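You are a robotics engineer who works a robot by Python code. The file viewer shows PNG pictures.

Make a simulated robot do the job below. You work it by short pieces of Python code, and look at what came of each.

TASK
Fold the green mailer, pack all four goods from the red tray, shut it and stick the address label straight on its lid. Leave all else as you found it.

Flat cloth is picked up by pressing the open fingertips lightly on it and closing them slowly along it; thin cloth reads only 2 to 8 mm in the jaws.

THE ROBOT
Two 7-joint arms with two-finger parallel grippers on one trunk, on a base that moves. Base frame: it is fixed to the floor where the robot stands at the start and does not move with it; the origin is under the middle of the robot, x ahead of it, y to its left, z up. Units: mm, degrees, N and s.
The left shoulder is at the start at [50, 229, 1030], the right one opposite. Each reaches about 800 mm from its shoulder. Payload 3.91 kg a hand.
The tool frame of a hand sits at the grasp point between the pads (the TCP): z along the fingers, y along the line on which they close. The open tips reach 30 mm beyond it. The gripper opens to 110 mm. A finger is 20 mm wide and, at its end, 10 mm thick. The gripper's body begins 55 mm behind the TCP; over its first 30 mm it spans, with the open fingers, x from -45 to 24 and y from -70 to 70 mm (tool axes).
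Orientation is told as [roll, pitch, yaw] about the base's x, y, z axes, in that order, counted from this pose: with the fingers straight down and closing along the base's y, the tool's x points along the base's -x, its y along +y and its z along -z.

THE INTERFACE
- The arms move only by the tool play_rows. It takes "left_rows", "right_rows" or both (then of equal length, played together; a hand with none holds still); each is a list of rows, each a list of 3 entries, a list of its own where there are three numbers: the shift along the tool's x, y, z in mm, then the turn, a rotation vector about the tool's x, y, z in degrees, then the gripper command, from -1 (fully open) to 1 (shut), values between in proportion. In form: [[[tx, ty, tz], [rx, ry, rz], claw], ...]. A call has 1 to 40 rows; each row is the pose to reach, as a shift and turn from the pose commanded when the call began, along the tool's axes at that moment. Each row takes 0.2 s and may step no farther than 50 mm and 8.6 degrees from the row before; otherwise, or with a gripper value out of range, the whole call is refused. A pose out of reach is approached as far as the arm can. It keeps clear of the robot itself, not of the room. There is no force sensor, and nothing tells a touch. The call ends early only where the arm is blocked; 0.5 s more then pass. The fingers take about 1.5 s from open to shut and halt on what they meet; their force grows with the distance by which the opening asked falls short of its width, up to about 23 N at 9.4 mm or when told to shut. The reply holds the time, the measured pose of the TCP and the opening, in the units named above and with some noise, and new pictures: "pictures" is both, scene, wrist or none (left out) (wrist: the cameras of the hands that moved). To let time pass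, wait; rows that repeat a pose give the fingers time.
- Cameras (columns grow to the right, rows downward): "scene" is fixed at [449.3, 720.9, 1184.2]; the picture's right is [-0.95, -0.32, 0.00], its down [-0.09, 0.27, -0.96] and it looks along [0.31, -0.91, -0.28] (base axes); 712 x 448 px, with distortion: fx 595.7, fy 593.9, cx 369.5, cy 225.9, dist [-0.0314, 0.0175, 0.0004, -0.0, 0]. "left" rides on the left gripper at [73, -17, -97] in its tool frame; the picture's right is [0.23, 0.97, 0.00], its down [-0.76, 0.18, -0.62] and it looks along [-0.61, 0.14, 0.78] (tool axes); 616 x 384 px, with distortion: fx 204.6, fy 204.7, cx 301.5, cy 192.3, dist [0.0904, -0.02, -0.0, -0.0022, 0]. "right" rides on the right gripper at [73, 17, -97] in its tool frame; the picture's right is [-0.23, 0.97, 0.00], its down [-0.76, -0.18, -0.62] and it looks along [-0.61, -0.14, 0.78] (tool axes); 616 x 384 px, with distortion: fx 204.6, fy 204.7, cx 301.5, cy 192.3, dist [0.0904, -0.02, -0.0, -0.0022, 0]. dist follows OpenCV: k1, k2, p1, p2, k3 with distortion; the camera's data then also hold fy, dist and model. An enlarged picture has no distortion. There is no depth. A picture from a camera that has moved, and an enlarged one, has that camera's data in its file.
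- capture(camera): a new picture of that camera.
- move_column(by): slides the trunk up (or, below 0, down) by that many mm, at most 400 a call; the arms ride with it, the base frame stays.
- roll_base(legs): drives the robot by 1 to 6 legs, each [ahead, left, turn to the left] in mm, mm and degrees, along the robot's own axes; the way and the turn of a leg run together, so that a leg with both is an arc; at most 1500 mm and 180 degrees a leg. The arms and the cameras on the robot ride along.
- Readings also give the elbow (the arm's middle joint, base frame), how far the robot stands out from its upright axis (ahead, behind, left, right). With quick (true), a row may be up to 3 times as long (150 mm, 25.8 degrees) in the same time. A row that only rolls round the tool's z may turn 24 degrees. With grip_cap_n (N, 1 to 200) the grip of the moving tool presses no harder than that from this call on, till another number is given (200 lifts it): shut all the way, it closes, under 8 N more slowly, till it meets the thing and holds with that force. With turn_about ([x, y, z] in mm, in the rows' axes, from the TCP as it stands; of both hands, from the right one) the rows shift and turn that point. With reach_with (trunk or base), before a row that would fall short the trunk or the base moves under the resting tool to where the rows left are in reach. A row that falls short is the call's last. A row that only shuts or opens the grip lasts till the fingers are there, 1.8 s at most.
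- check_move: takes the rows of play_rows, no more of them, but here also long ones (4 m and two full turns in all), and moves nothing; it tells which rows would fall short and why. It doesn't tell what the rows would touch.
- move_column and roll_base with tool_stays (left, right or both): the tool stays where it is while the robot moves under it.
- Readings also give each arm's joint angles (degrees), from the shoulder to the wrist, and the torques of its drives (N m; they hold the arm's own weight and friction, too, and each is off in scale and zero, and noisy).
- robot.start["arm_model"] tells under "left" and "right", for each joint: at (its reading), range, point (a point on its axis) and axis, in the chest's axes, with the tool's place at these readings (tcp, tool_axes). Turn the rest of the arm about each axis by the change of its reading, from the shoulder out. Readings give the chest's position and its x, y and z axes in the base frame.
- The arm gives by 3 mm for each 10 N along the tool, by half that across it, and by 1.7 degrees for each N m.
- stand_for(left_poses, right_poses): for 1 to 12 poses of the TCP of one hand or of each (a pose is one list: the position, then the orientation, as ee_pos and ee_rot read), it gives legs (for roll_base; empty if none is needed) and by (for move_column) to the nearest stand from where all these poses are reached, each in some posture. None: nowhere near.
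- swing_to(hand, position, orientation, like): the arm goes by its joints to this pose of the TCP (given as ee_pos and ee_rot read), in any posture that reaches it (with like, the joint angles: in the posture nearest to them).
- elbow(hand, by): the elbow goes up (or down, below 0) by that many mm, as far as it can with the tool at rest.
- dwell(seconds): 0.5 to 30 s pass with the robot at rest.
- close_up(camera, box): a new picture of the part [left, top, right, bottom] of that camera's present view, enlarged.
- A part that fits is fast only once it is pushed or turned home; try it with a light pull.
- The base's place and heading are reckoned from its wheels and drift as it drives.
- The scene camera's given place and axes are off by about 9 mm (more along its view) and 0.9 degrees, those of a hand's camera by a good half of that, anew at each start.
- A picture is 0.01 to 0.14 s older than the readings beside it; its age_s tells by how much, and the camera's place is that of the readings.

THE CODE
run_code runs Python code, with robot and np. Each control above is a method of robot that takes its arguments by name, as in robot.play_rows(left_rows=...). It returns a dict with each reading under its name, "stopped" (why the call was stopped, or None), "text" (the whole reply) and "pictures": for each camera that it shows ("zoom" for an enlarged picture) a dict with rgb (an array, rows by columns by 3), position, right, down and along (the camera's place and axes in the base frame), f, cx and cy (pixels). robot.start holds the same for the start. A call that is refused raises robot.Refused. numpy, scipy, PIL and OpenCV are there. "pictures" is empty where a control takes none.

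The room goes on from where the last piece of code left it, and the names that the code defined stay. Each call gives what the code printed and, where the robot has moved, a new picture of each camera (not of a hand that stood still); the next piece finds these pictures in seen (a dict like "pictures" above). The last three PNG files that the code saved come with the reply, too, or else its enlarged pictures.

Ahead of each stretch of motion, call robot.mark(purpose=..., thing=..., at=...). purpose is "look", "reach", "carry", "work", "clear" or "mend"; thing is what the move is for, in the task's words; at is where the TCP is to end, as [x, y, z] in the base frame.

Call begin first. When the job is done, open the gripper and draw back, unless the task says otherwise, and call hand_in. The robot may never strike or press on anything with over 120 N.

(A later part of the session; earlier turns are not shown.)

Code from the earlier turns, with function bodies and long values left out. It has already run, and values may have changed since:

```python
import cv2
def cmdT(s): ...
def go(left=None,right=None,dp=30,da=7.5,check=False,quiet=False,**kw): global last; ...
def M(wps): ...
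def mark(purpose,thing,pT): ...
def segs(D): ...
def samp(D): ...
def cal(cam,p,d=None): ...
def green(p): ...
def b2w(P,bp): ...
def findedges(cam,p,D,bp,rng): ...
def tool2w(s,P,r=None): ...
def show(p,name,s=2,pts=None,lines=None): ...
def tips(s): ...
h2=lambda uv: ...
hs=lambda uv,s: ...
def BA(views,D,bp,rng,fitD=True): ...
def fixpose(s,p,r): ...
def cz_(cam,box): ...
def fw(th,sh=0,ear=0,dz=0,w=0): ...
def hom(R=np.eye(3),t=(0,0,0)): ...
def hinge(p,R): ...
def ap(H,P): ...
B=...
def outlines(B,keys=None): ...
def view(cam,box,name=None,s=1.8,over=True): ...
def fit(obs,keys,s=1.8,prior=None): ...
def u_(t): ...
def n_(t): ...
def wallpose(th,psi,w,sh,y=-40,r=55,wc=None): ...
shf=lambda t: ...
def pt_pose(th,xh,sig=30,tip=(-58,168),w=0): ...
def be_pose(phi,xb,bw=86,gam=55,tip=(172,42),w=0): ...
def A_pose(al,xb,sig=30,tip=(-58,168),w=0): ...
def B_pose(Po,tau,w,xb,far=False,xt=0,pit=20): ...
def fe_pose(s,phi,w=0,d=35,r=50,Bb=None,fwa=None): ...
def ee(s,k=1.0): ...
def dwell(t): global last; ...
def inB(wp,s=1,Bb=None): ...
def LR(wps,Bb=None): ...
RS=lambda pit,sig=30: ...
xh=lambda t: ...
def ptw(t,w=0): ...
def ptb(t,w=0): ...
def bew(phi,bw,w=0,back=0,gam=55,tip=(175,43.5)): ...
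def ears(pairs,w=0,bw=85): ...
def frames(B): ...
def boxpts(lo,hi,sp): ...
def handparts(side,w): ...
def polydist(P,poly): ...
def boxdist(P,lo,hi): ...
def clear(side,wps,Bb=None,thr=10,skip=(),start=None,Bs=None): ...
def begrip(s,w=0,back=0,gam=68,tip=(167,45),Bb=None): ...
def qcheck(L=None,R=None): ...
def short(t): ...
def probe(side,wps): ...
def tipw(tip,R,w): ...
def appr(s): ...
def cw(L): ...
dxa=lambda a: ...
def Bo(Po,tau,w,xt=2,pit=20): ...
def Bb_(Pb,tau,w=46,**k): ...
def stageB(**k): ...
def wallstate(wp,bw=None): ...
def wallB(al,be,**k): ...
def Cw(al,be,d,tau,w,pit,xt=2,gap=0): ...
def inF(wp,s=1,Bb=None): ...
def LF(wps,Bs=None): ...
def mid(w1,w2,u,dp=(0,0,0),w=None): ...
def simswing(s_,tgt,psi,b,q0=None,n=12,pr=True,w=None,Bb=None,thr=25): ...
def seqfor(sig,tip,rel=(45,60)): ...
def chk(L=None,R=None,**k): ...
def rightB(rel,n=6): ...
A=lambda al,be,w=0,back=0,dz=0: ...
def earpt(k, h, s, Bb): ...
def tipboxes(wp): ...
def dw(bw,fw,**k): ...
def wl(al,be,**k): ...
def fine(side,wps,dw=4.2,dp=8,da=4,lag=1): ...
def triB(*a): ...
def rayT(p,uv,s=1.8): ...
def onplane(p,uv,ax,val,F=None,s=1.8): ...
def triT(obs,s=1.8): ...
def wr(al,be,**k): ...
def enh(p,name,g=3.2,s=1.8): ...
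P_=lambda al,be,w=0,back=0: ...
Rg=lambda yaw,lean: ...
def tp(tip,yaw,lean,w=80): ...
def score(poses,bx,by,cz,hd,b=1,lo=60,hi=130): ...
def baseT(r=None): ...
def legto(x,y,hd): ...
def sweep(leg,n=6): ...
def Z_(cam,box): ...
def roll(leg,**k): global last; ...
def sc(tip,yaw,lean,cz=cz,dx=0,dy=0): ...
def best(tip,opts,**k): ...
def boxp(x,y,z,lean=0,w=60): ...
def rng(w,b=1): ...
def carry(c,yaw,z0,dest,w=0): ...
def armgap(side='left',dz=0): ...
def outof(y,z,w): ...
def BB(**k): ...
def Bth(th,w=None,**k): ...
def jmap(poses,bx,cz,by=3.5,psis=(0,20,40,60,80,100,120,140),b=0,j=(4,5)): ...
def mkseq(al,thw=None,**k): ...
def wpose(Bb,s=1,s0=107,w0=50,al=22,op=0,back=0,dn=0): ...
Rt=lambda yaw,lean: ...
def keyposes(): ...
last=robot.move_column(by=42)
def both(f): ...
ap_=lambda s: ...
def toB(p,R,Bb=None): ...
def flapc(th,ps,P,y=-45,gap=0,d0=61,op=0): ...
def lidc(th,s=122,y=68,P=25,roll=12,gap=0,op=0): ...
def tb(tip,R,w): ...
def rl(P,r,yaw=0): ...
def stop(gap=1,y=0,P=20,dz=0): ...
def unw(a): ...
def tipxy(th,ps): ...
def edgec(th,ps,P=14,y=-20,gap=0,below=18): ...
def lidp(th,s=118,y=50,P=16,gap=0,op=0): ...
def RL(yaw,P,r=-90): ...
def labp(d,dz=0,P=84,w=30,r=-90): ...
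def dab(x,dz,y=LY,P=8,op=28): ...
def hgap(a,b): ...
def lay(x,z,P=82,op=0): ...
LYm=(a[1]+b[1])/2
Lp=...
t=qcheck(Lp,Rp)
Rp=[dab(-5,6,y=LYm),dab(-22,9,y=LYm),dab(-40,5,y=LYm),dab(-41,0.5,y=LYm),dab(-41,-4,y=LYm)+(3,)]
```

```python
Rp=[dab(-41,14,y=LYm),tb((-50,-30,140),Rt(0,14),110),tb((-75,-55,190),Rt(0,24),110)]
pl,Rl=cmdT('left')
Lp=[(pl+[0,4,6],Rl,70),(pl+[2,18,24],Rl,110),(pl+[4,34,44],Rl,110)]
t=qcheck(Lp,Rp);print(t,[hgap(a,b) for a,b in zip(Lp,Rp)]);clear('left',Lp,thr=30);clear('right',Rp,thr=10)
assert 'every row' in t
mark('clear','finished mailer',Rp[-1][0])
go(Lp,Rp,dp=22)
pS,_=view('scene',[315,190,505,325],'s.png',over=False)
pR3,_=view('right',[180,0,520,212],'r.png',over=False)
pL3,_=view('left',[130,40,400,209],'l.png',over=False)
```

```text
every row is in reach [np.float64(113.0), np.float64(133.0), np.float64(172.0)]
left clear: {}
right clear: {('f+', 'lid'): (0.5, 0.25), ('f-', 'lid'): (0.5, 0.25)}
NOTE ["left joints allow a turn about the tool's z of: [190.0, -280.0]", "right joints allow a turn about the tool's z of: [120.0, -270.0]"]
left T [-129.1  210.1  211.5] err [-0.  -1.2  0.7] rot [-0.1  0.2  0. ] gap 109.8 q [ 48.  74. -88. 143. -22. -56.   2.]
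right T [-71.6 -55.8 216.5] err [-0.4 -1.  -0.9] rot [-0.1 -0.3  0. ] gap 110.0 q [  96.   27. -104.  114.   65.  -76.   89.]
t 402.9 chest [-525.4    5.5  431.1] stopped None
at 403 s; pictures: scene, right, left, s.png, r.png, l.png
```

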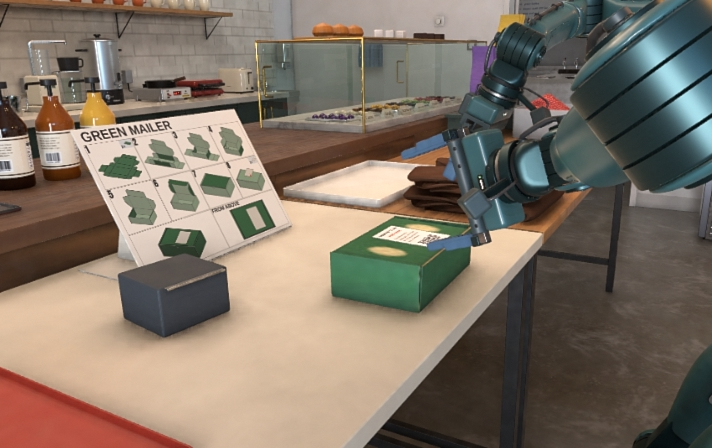

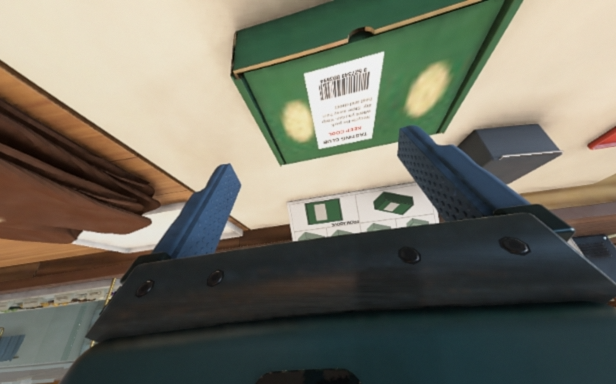

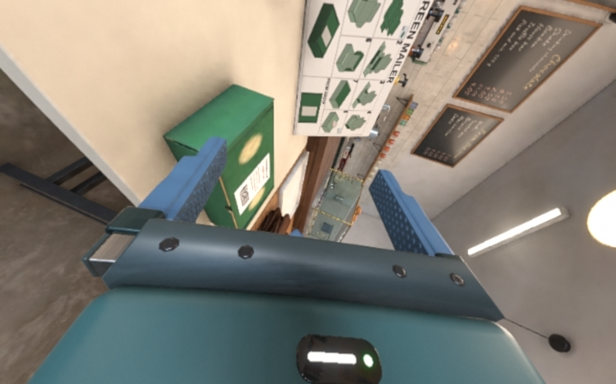

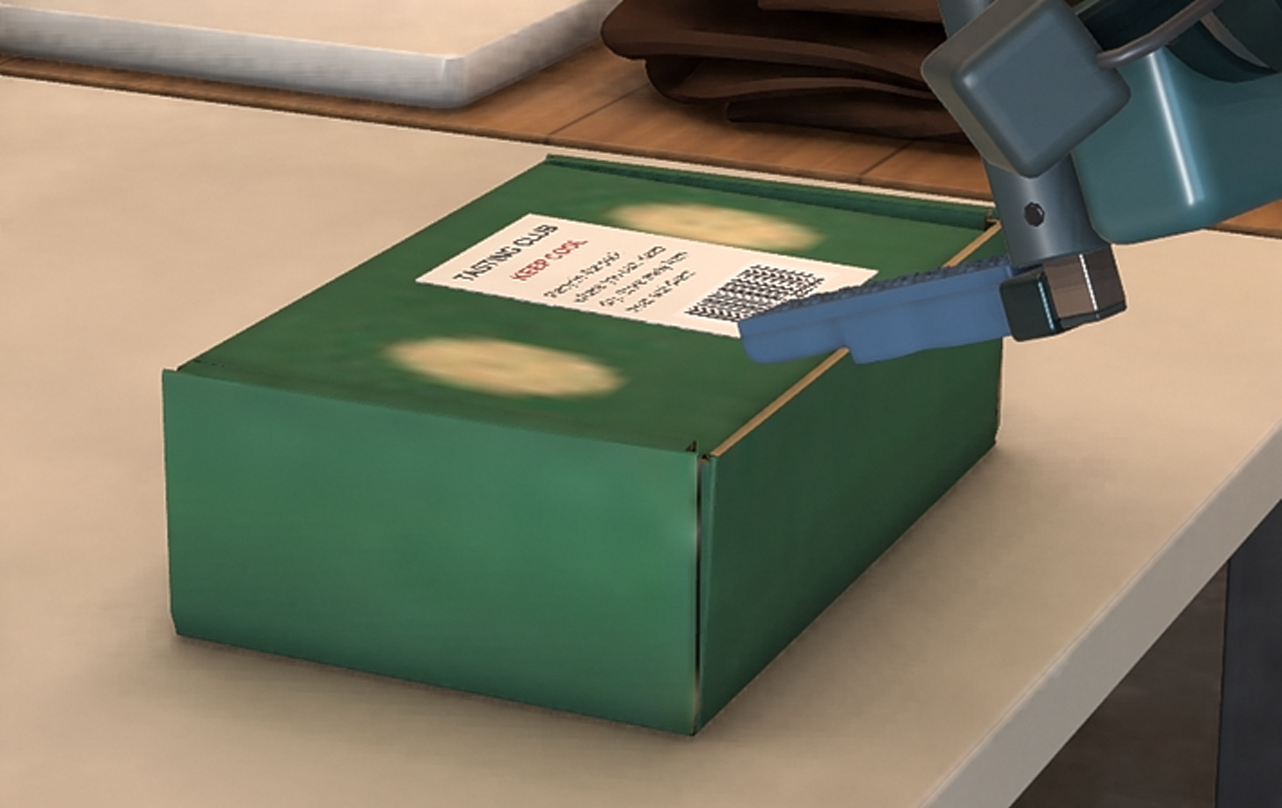

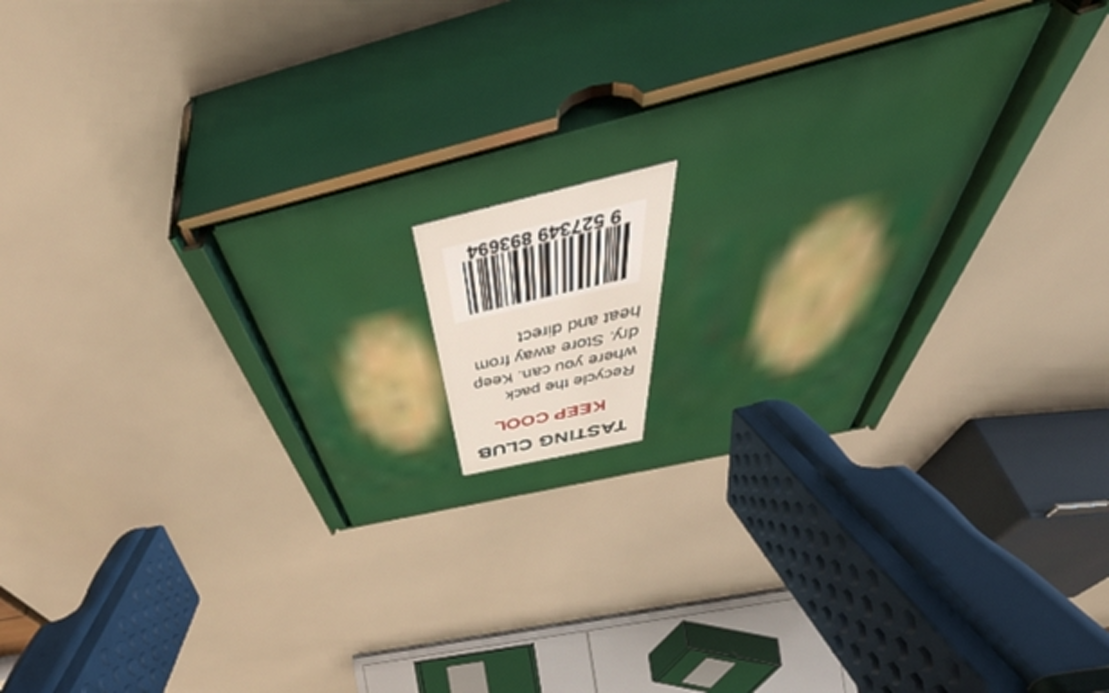

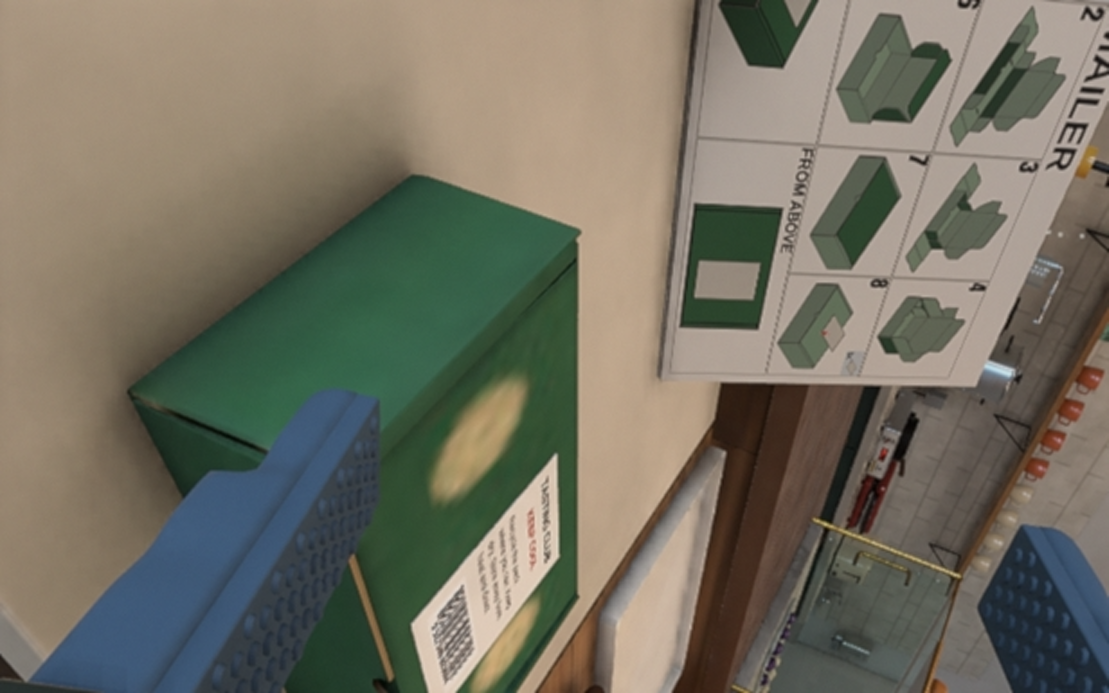

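```python
F0=np.linalg.inv(frames(B)['floor'])
Q=np.array([ap(F0,onplane(pR3,u,2,77.3)) for u in [(412,226),(678,160),(643,440),(463,475)]]);print(Q[:,:2],Q.mean(0))
ang=lambda a,b:np.degrees(np.arctan2(b[1]-a[1],b[0]-a[0]))
E=np.array([ap(F0,onplane(pR3,u,2,77.3)) for u in [(214,229),(1050,5),(853,430),(347,528)]])
print('label',ang(Q[0],Q[3]),ang(Q[1],Q[2]),'lid',ang(E[0],E[3]),ang(E[1],E[2]),E[:,:2])
last=robot.dwell(seconds=8)
pR5,_=view('right',[180,0,520,212],'r.png',over=False)
pS5,_=view('scene',[315,190,505,325],'s.png',over=False)
g=lambda p:cv2.GaussianBlur(cv2.cvtColor(p['rgb'],cv2.COLOR_RGB2GRAY).astype(np.float32),(0,0),1)
print('shift scene',cv2.phaseCorrelate(g(pS)[100:260,220:420],g(pS5)[100:260,220:420]),'shift right',cv2.phaseCorrelate(g(pR3)[70:280,200:420],g(pR5)[70:280,200:420]))
```

```text
[[-61.7 -54.5]
 [-61.3  20.2]
 [ 54.9  21.5]
 [ 54.5 -54.9]] [ -3.4 -17.   77.3]
label -0.20843553887134644 0.6338756351913672 lid -1.6003520574801038 2.5181081450673286 [[ -75.3 -109.4]
 [ -76.2  104.3]
 [  75.8  110.9]
 [  76.5 -113.6]]
shift scene ((-0.0552776521563203, 0.02587565673775316), 0.9911952866017818) shift right ((0.05056107494570483, -0.4769136198919881), 0.9344918477093732)
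at 411 s; pictures: scene, r.png, s.png
```

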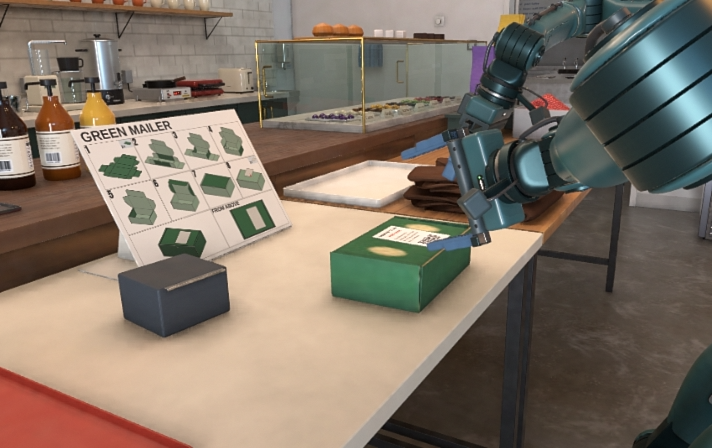

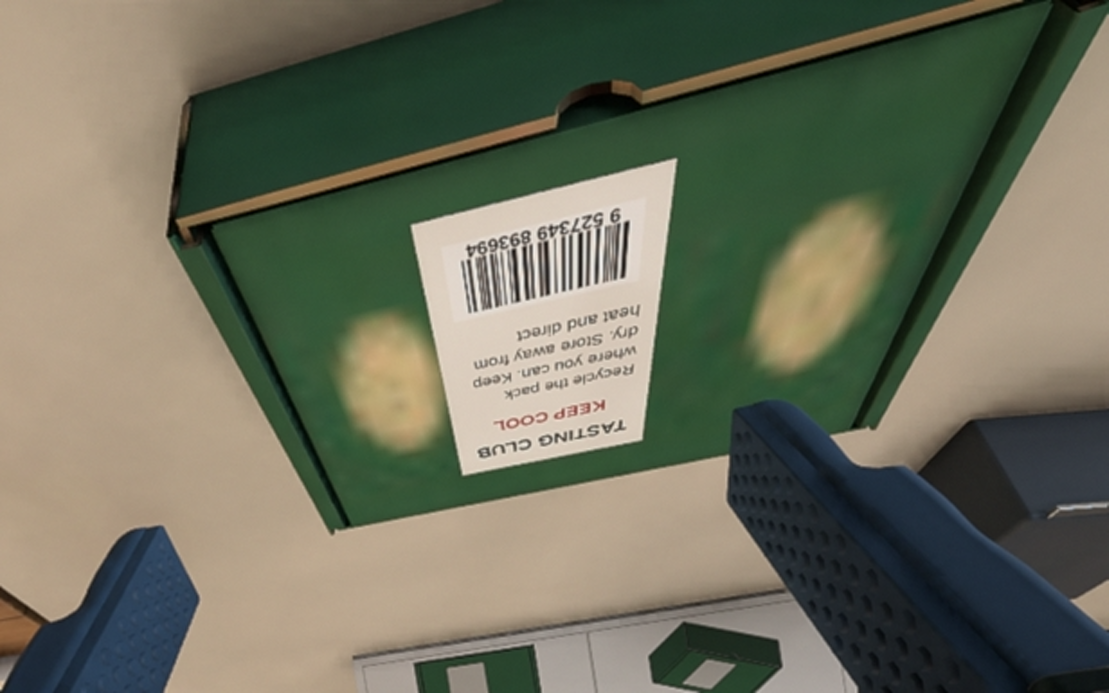

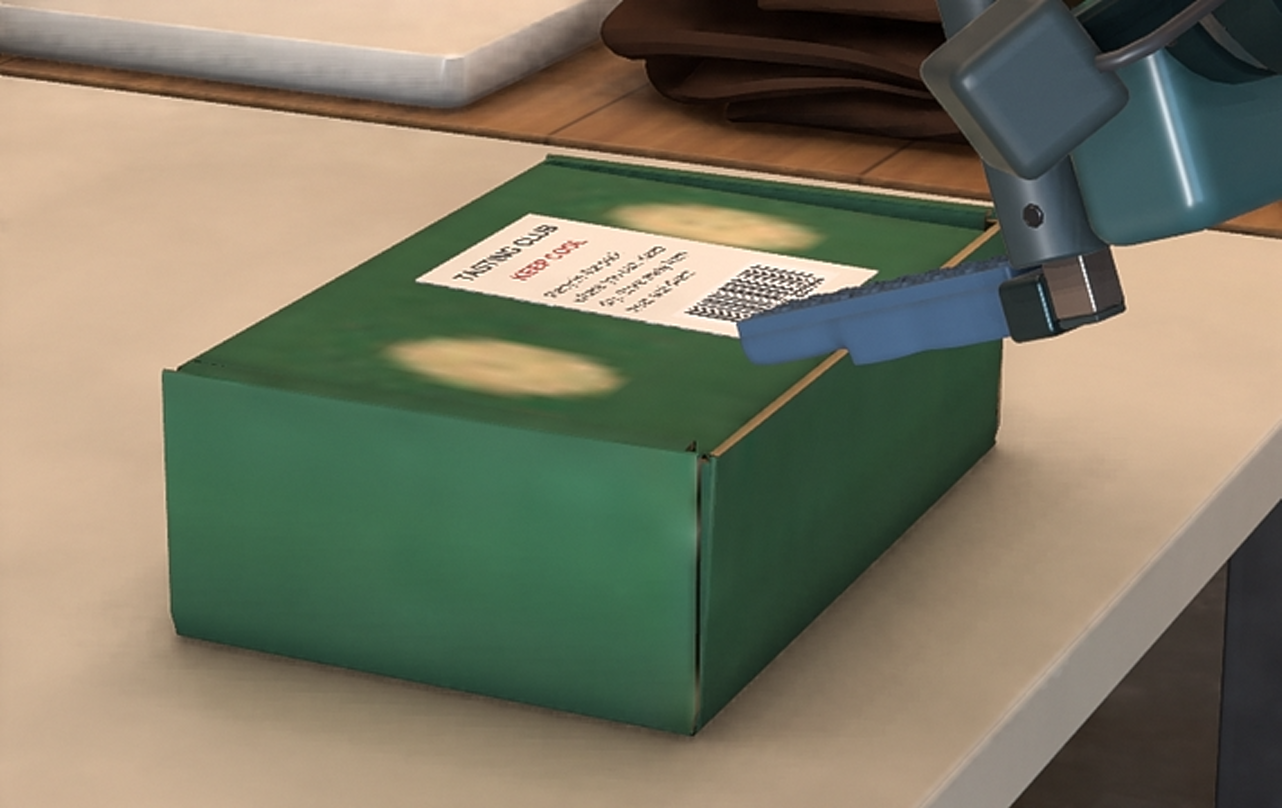

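Request:
hand_in()

```text
Handed in.
```

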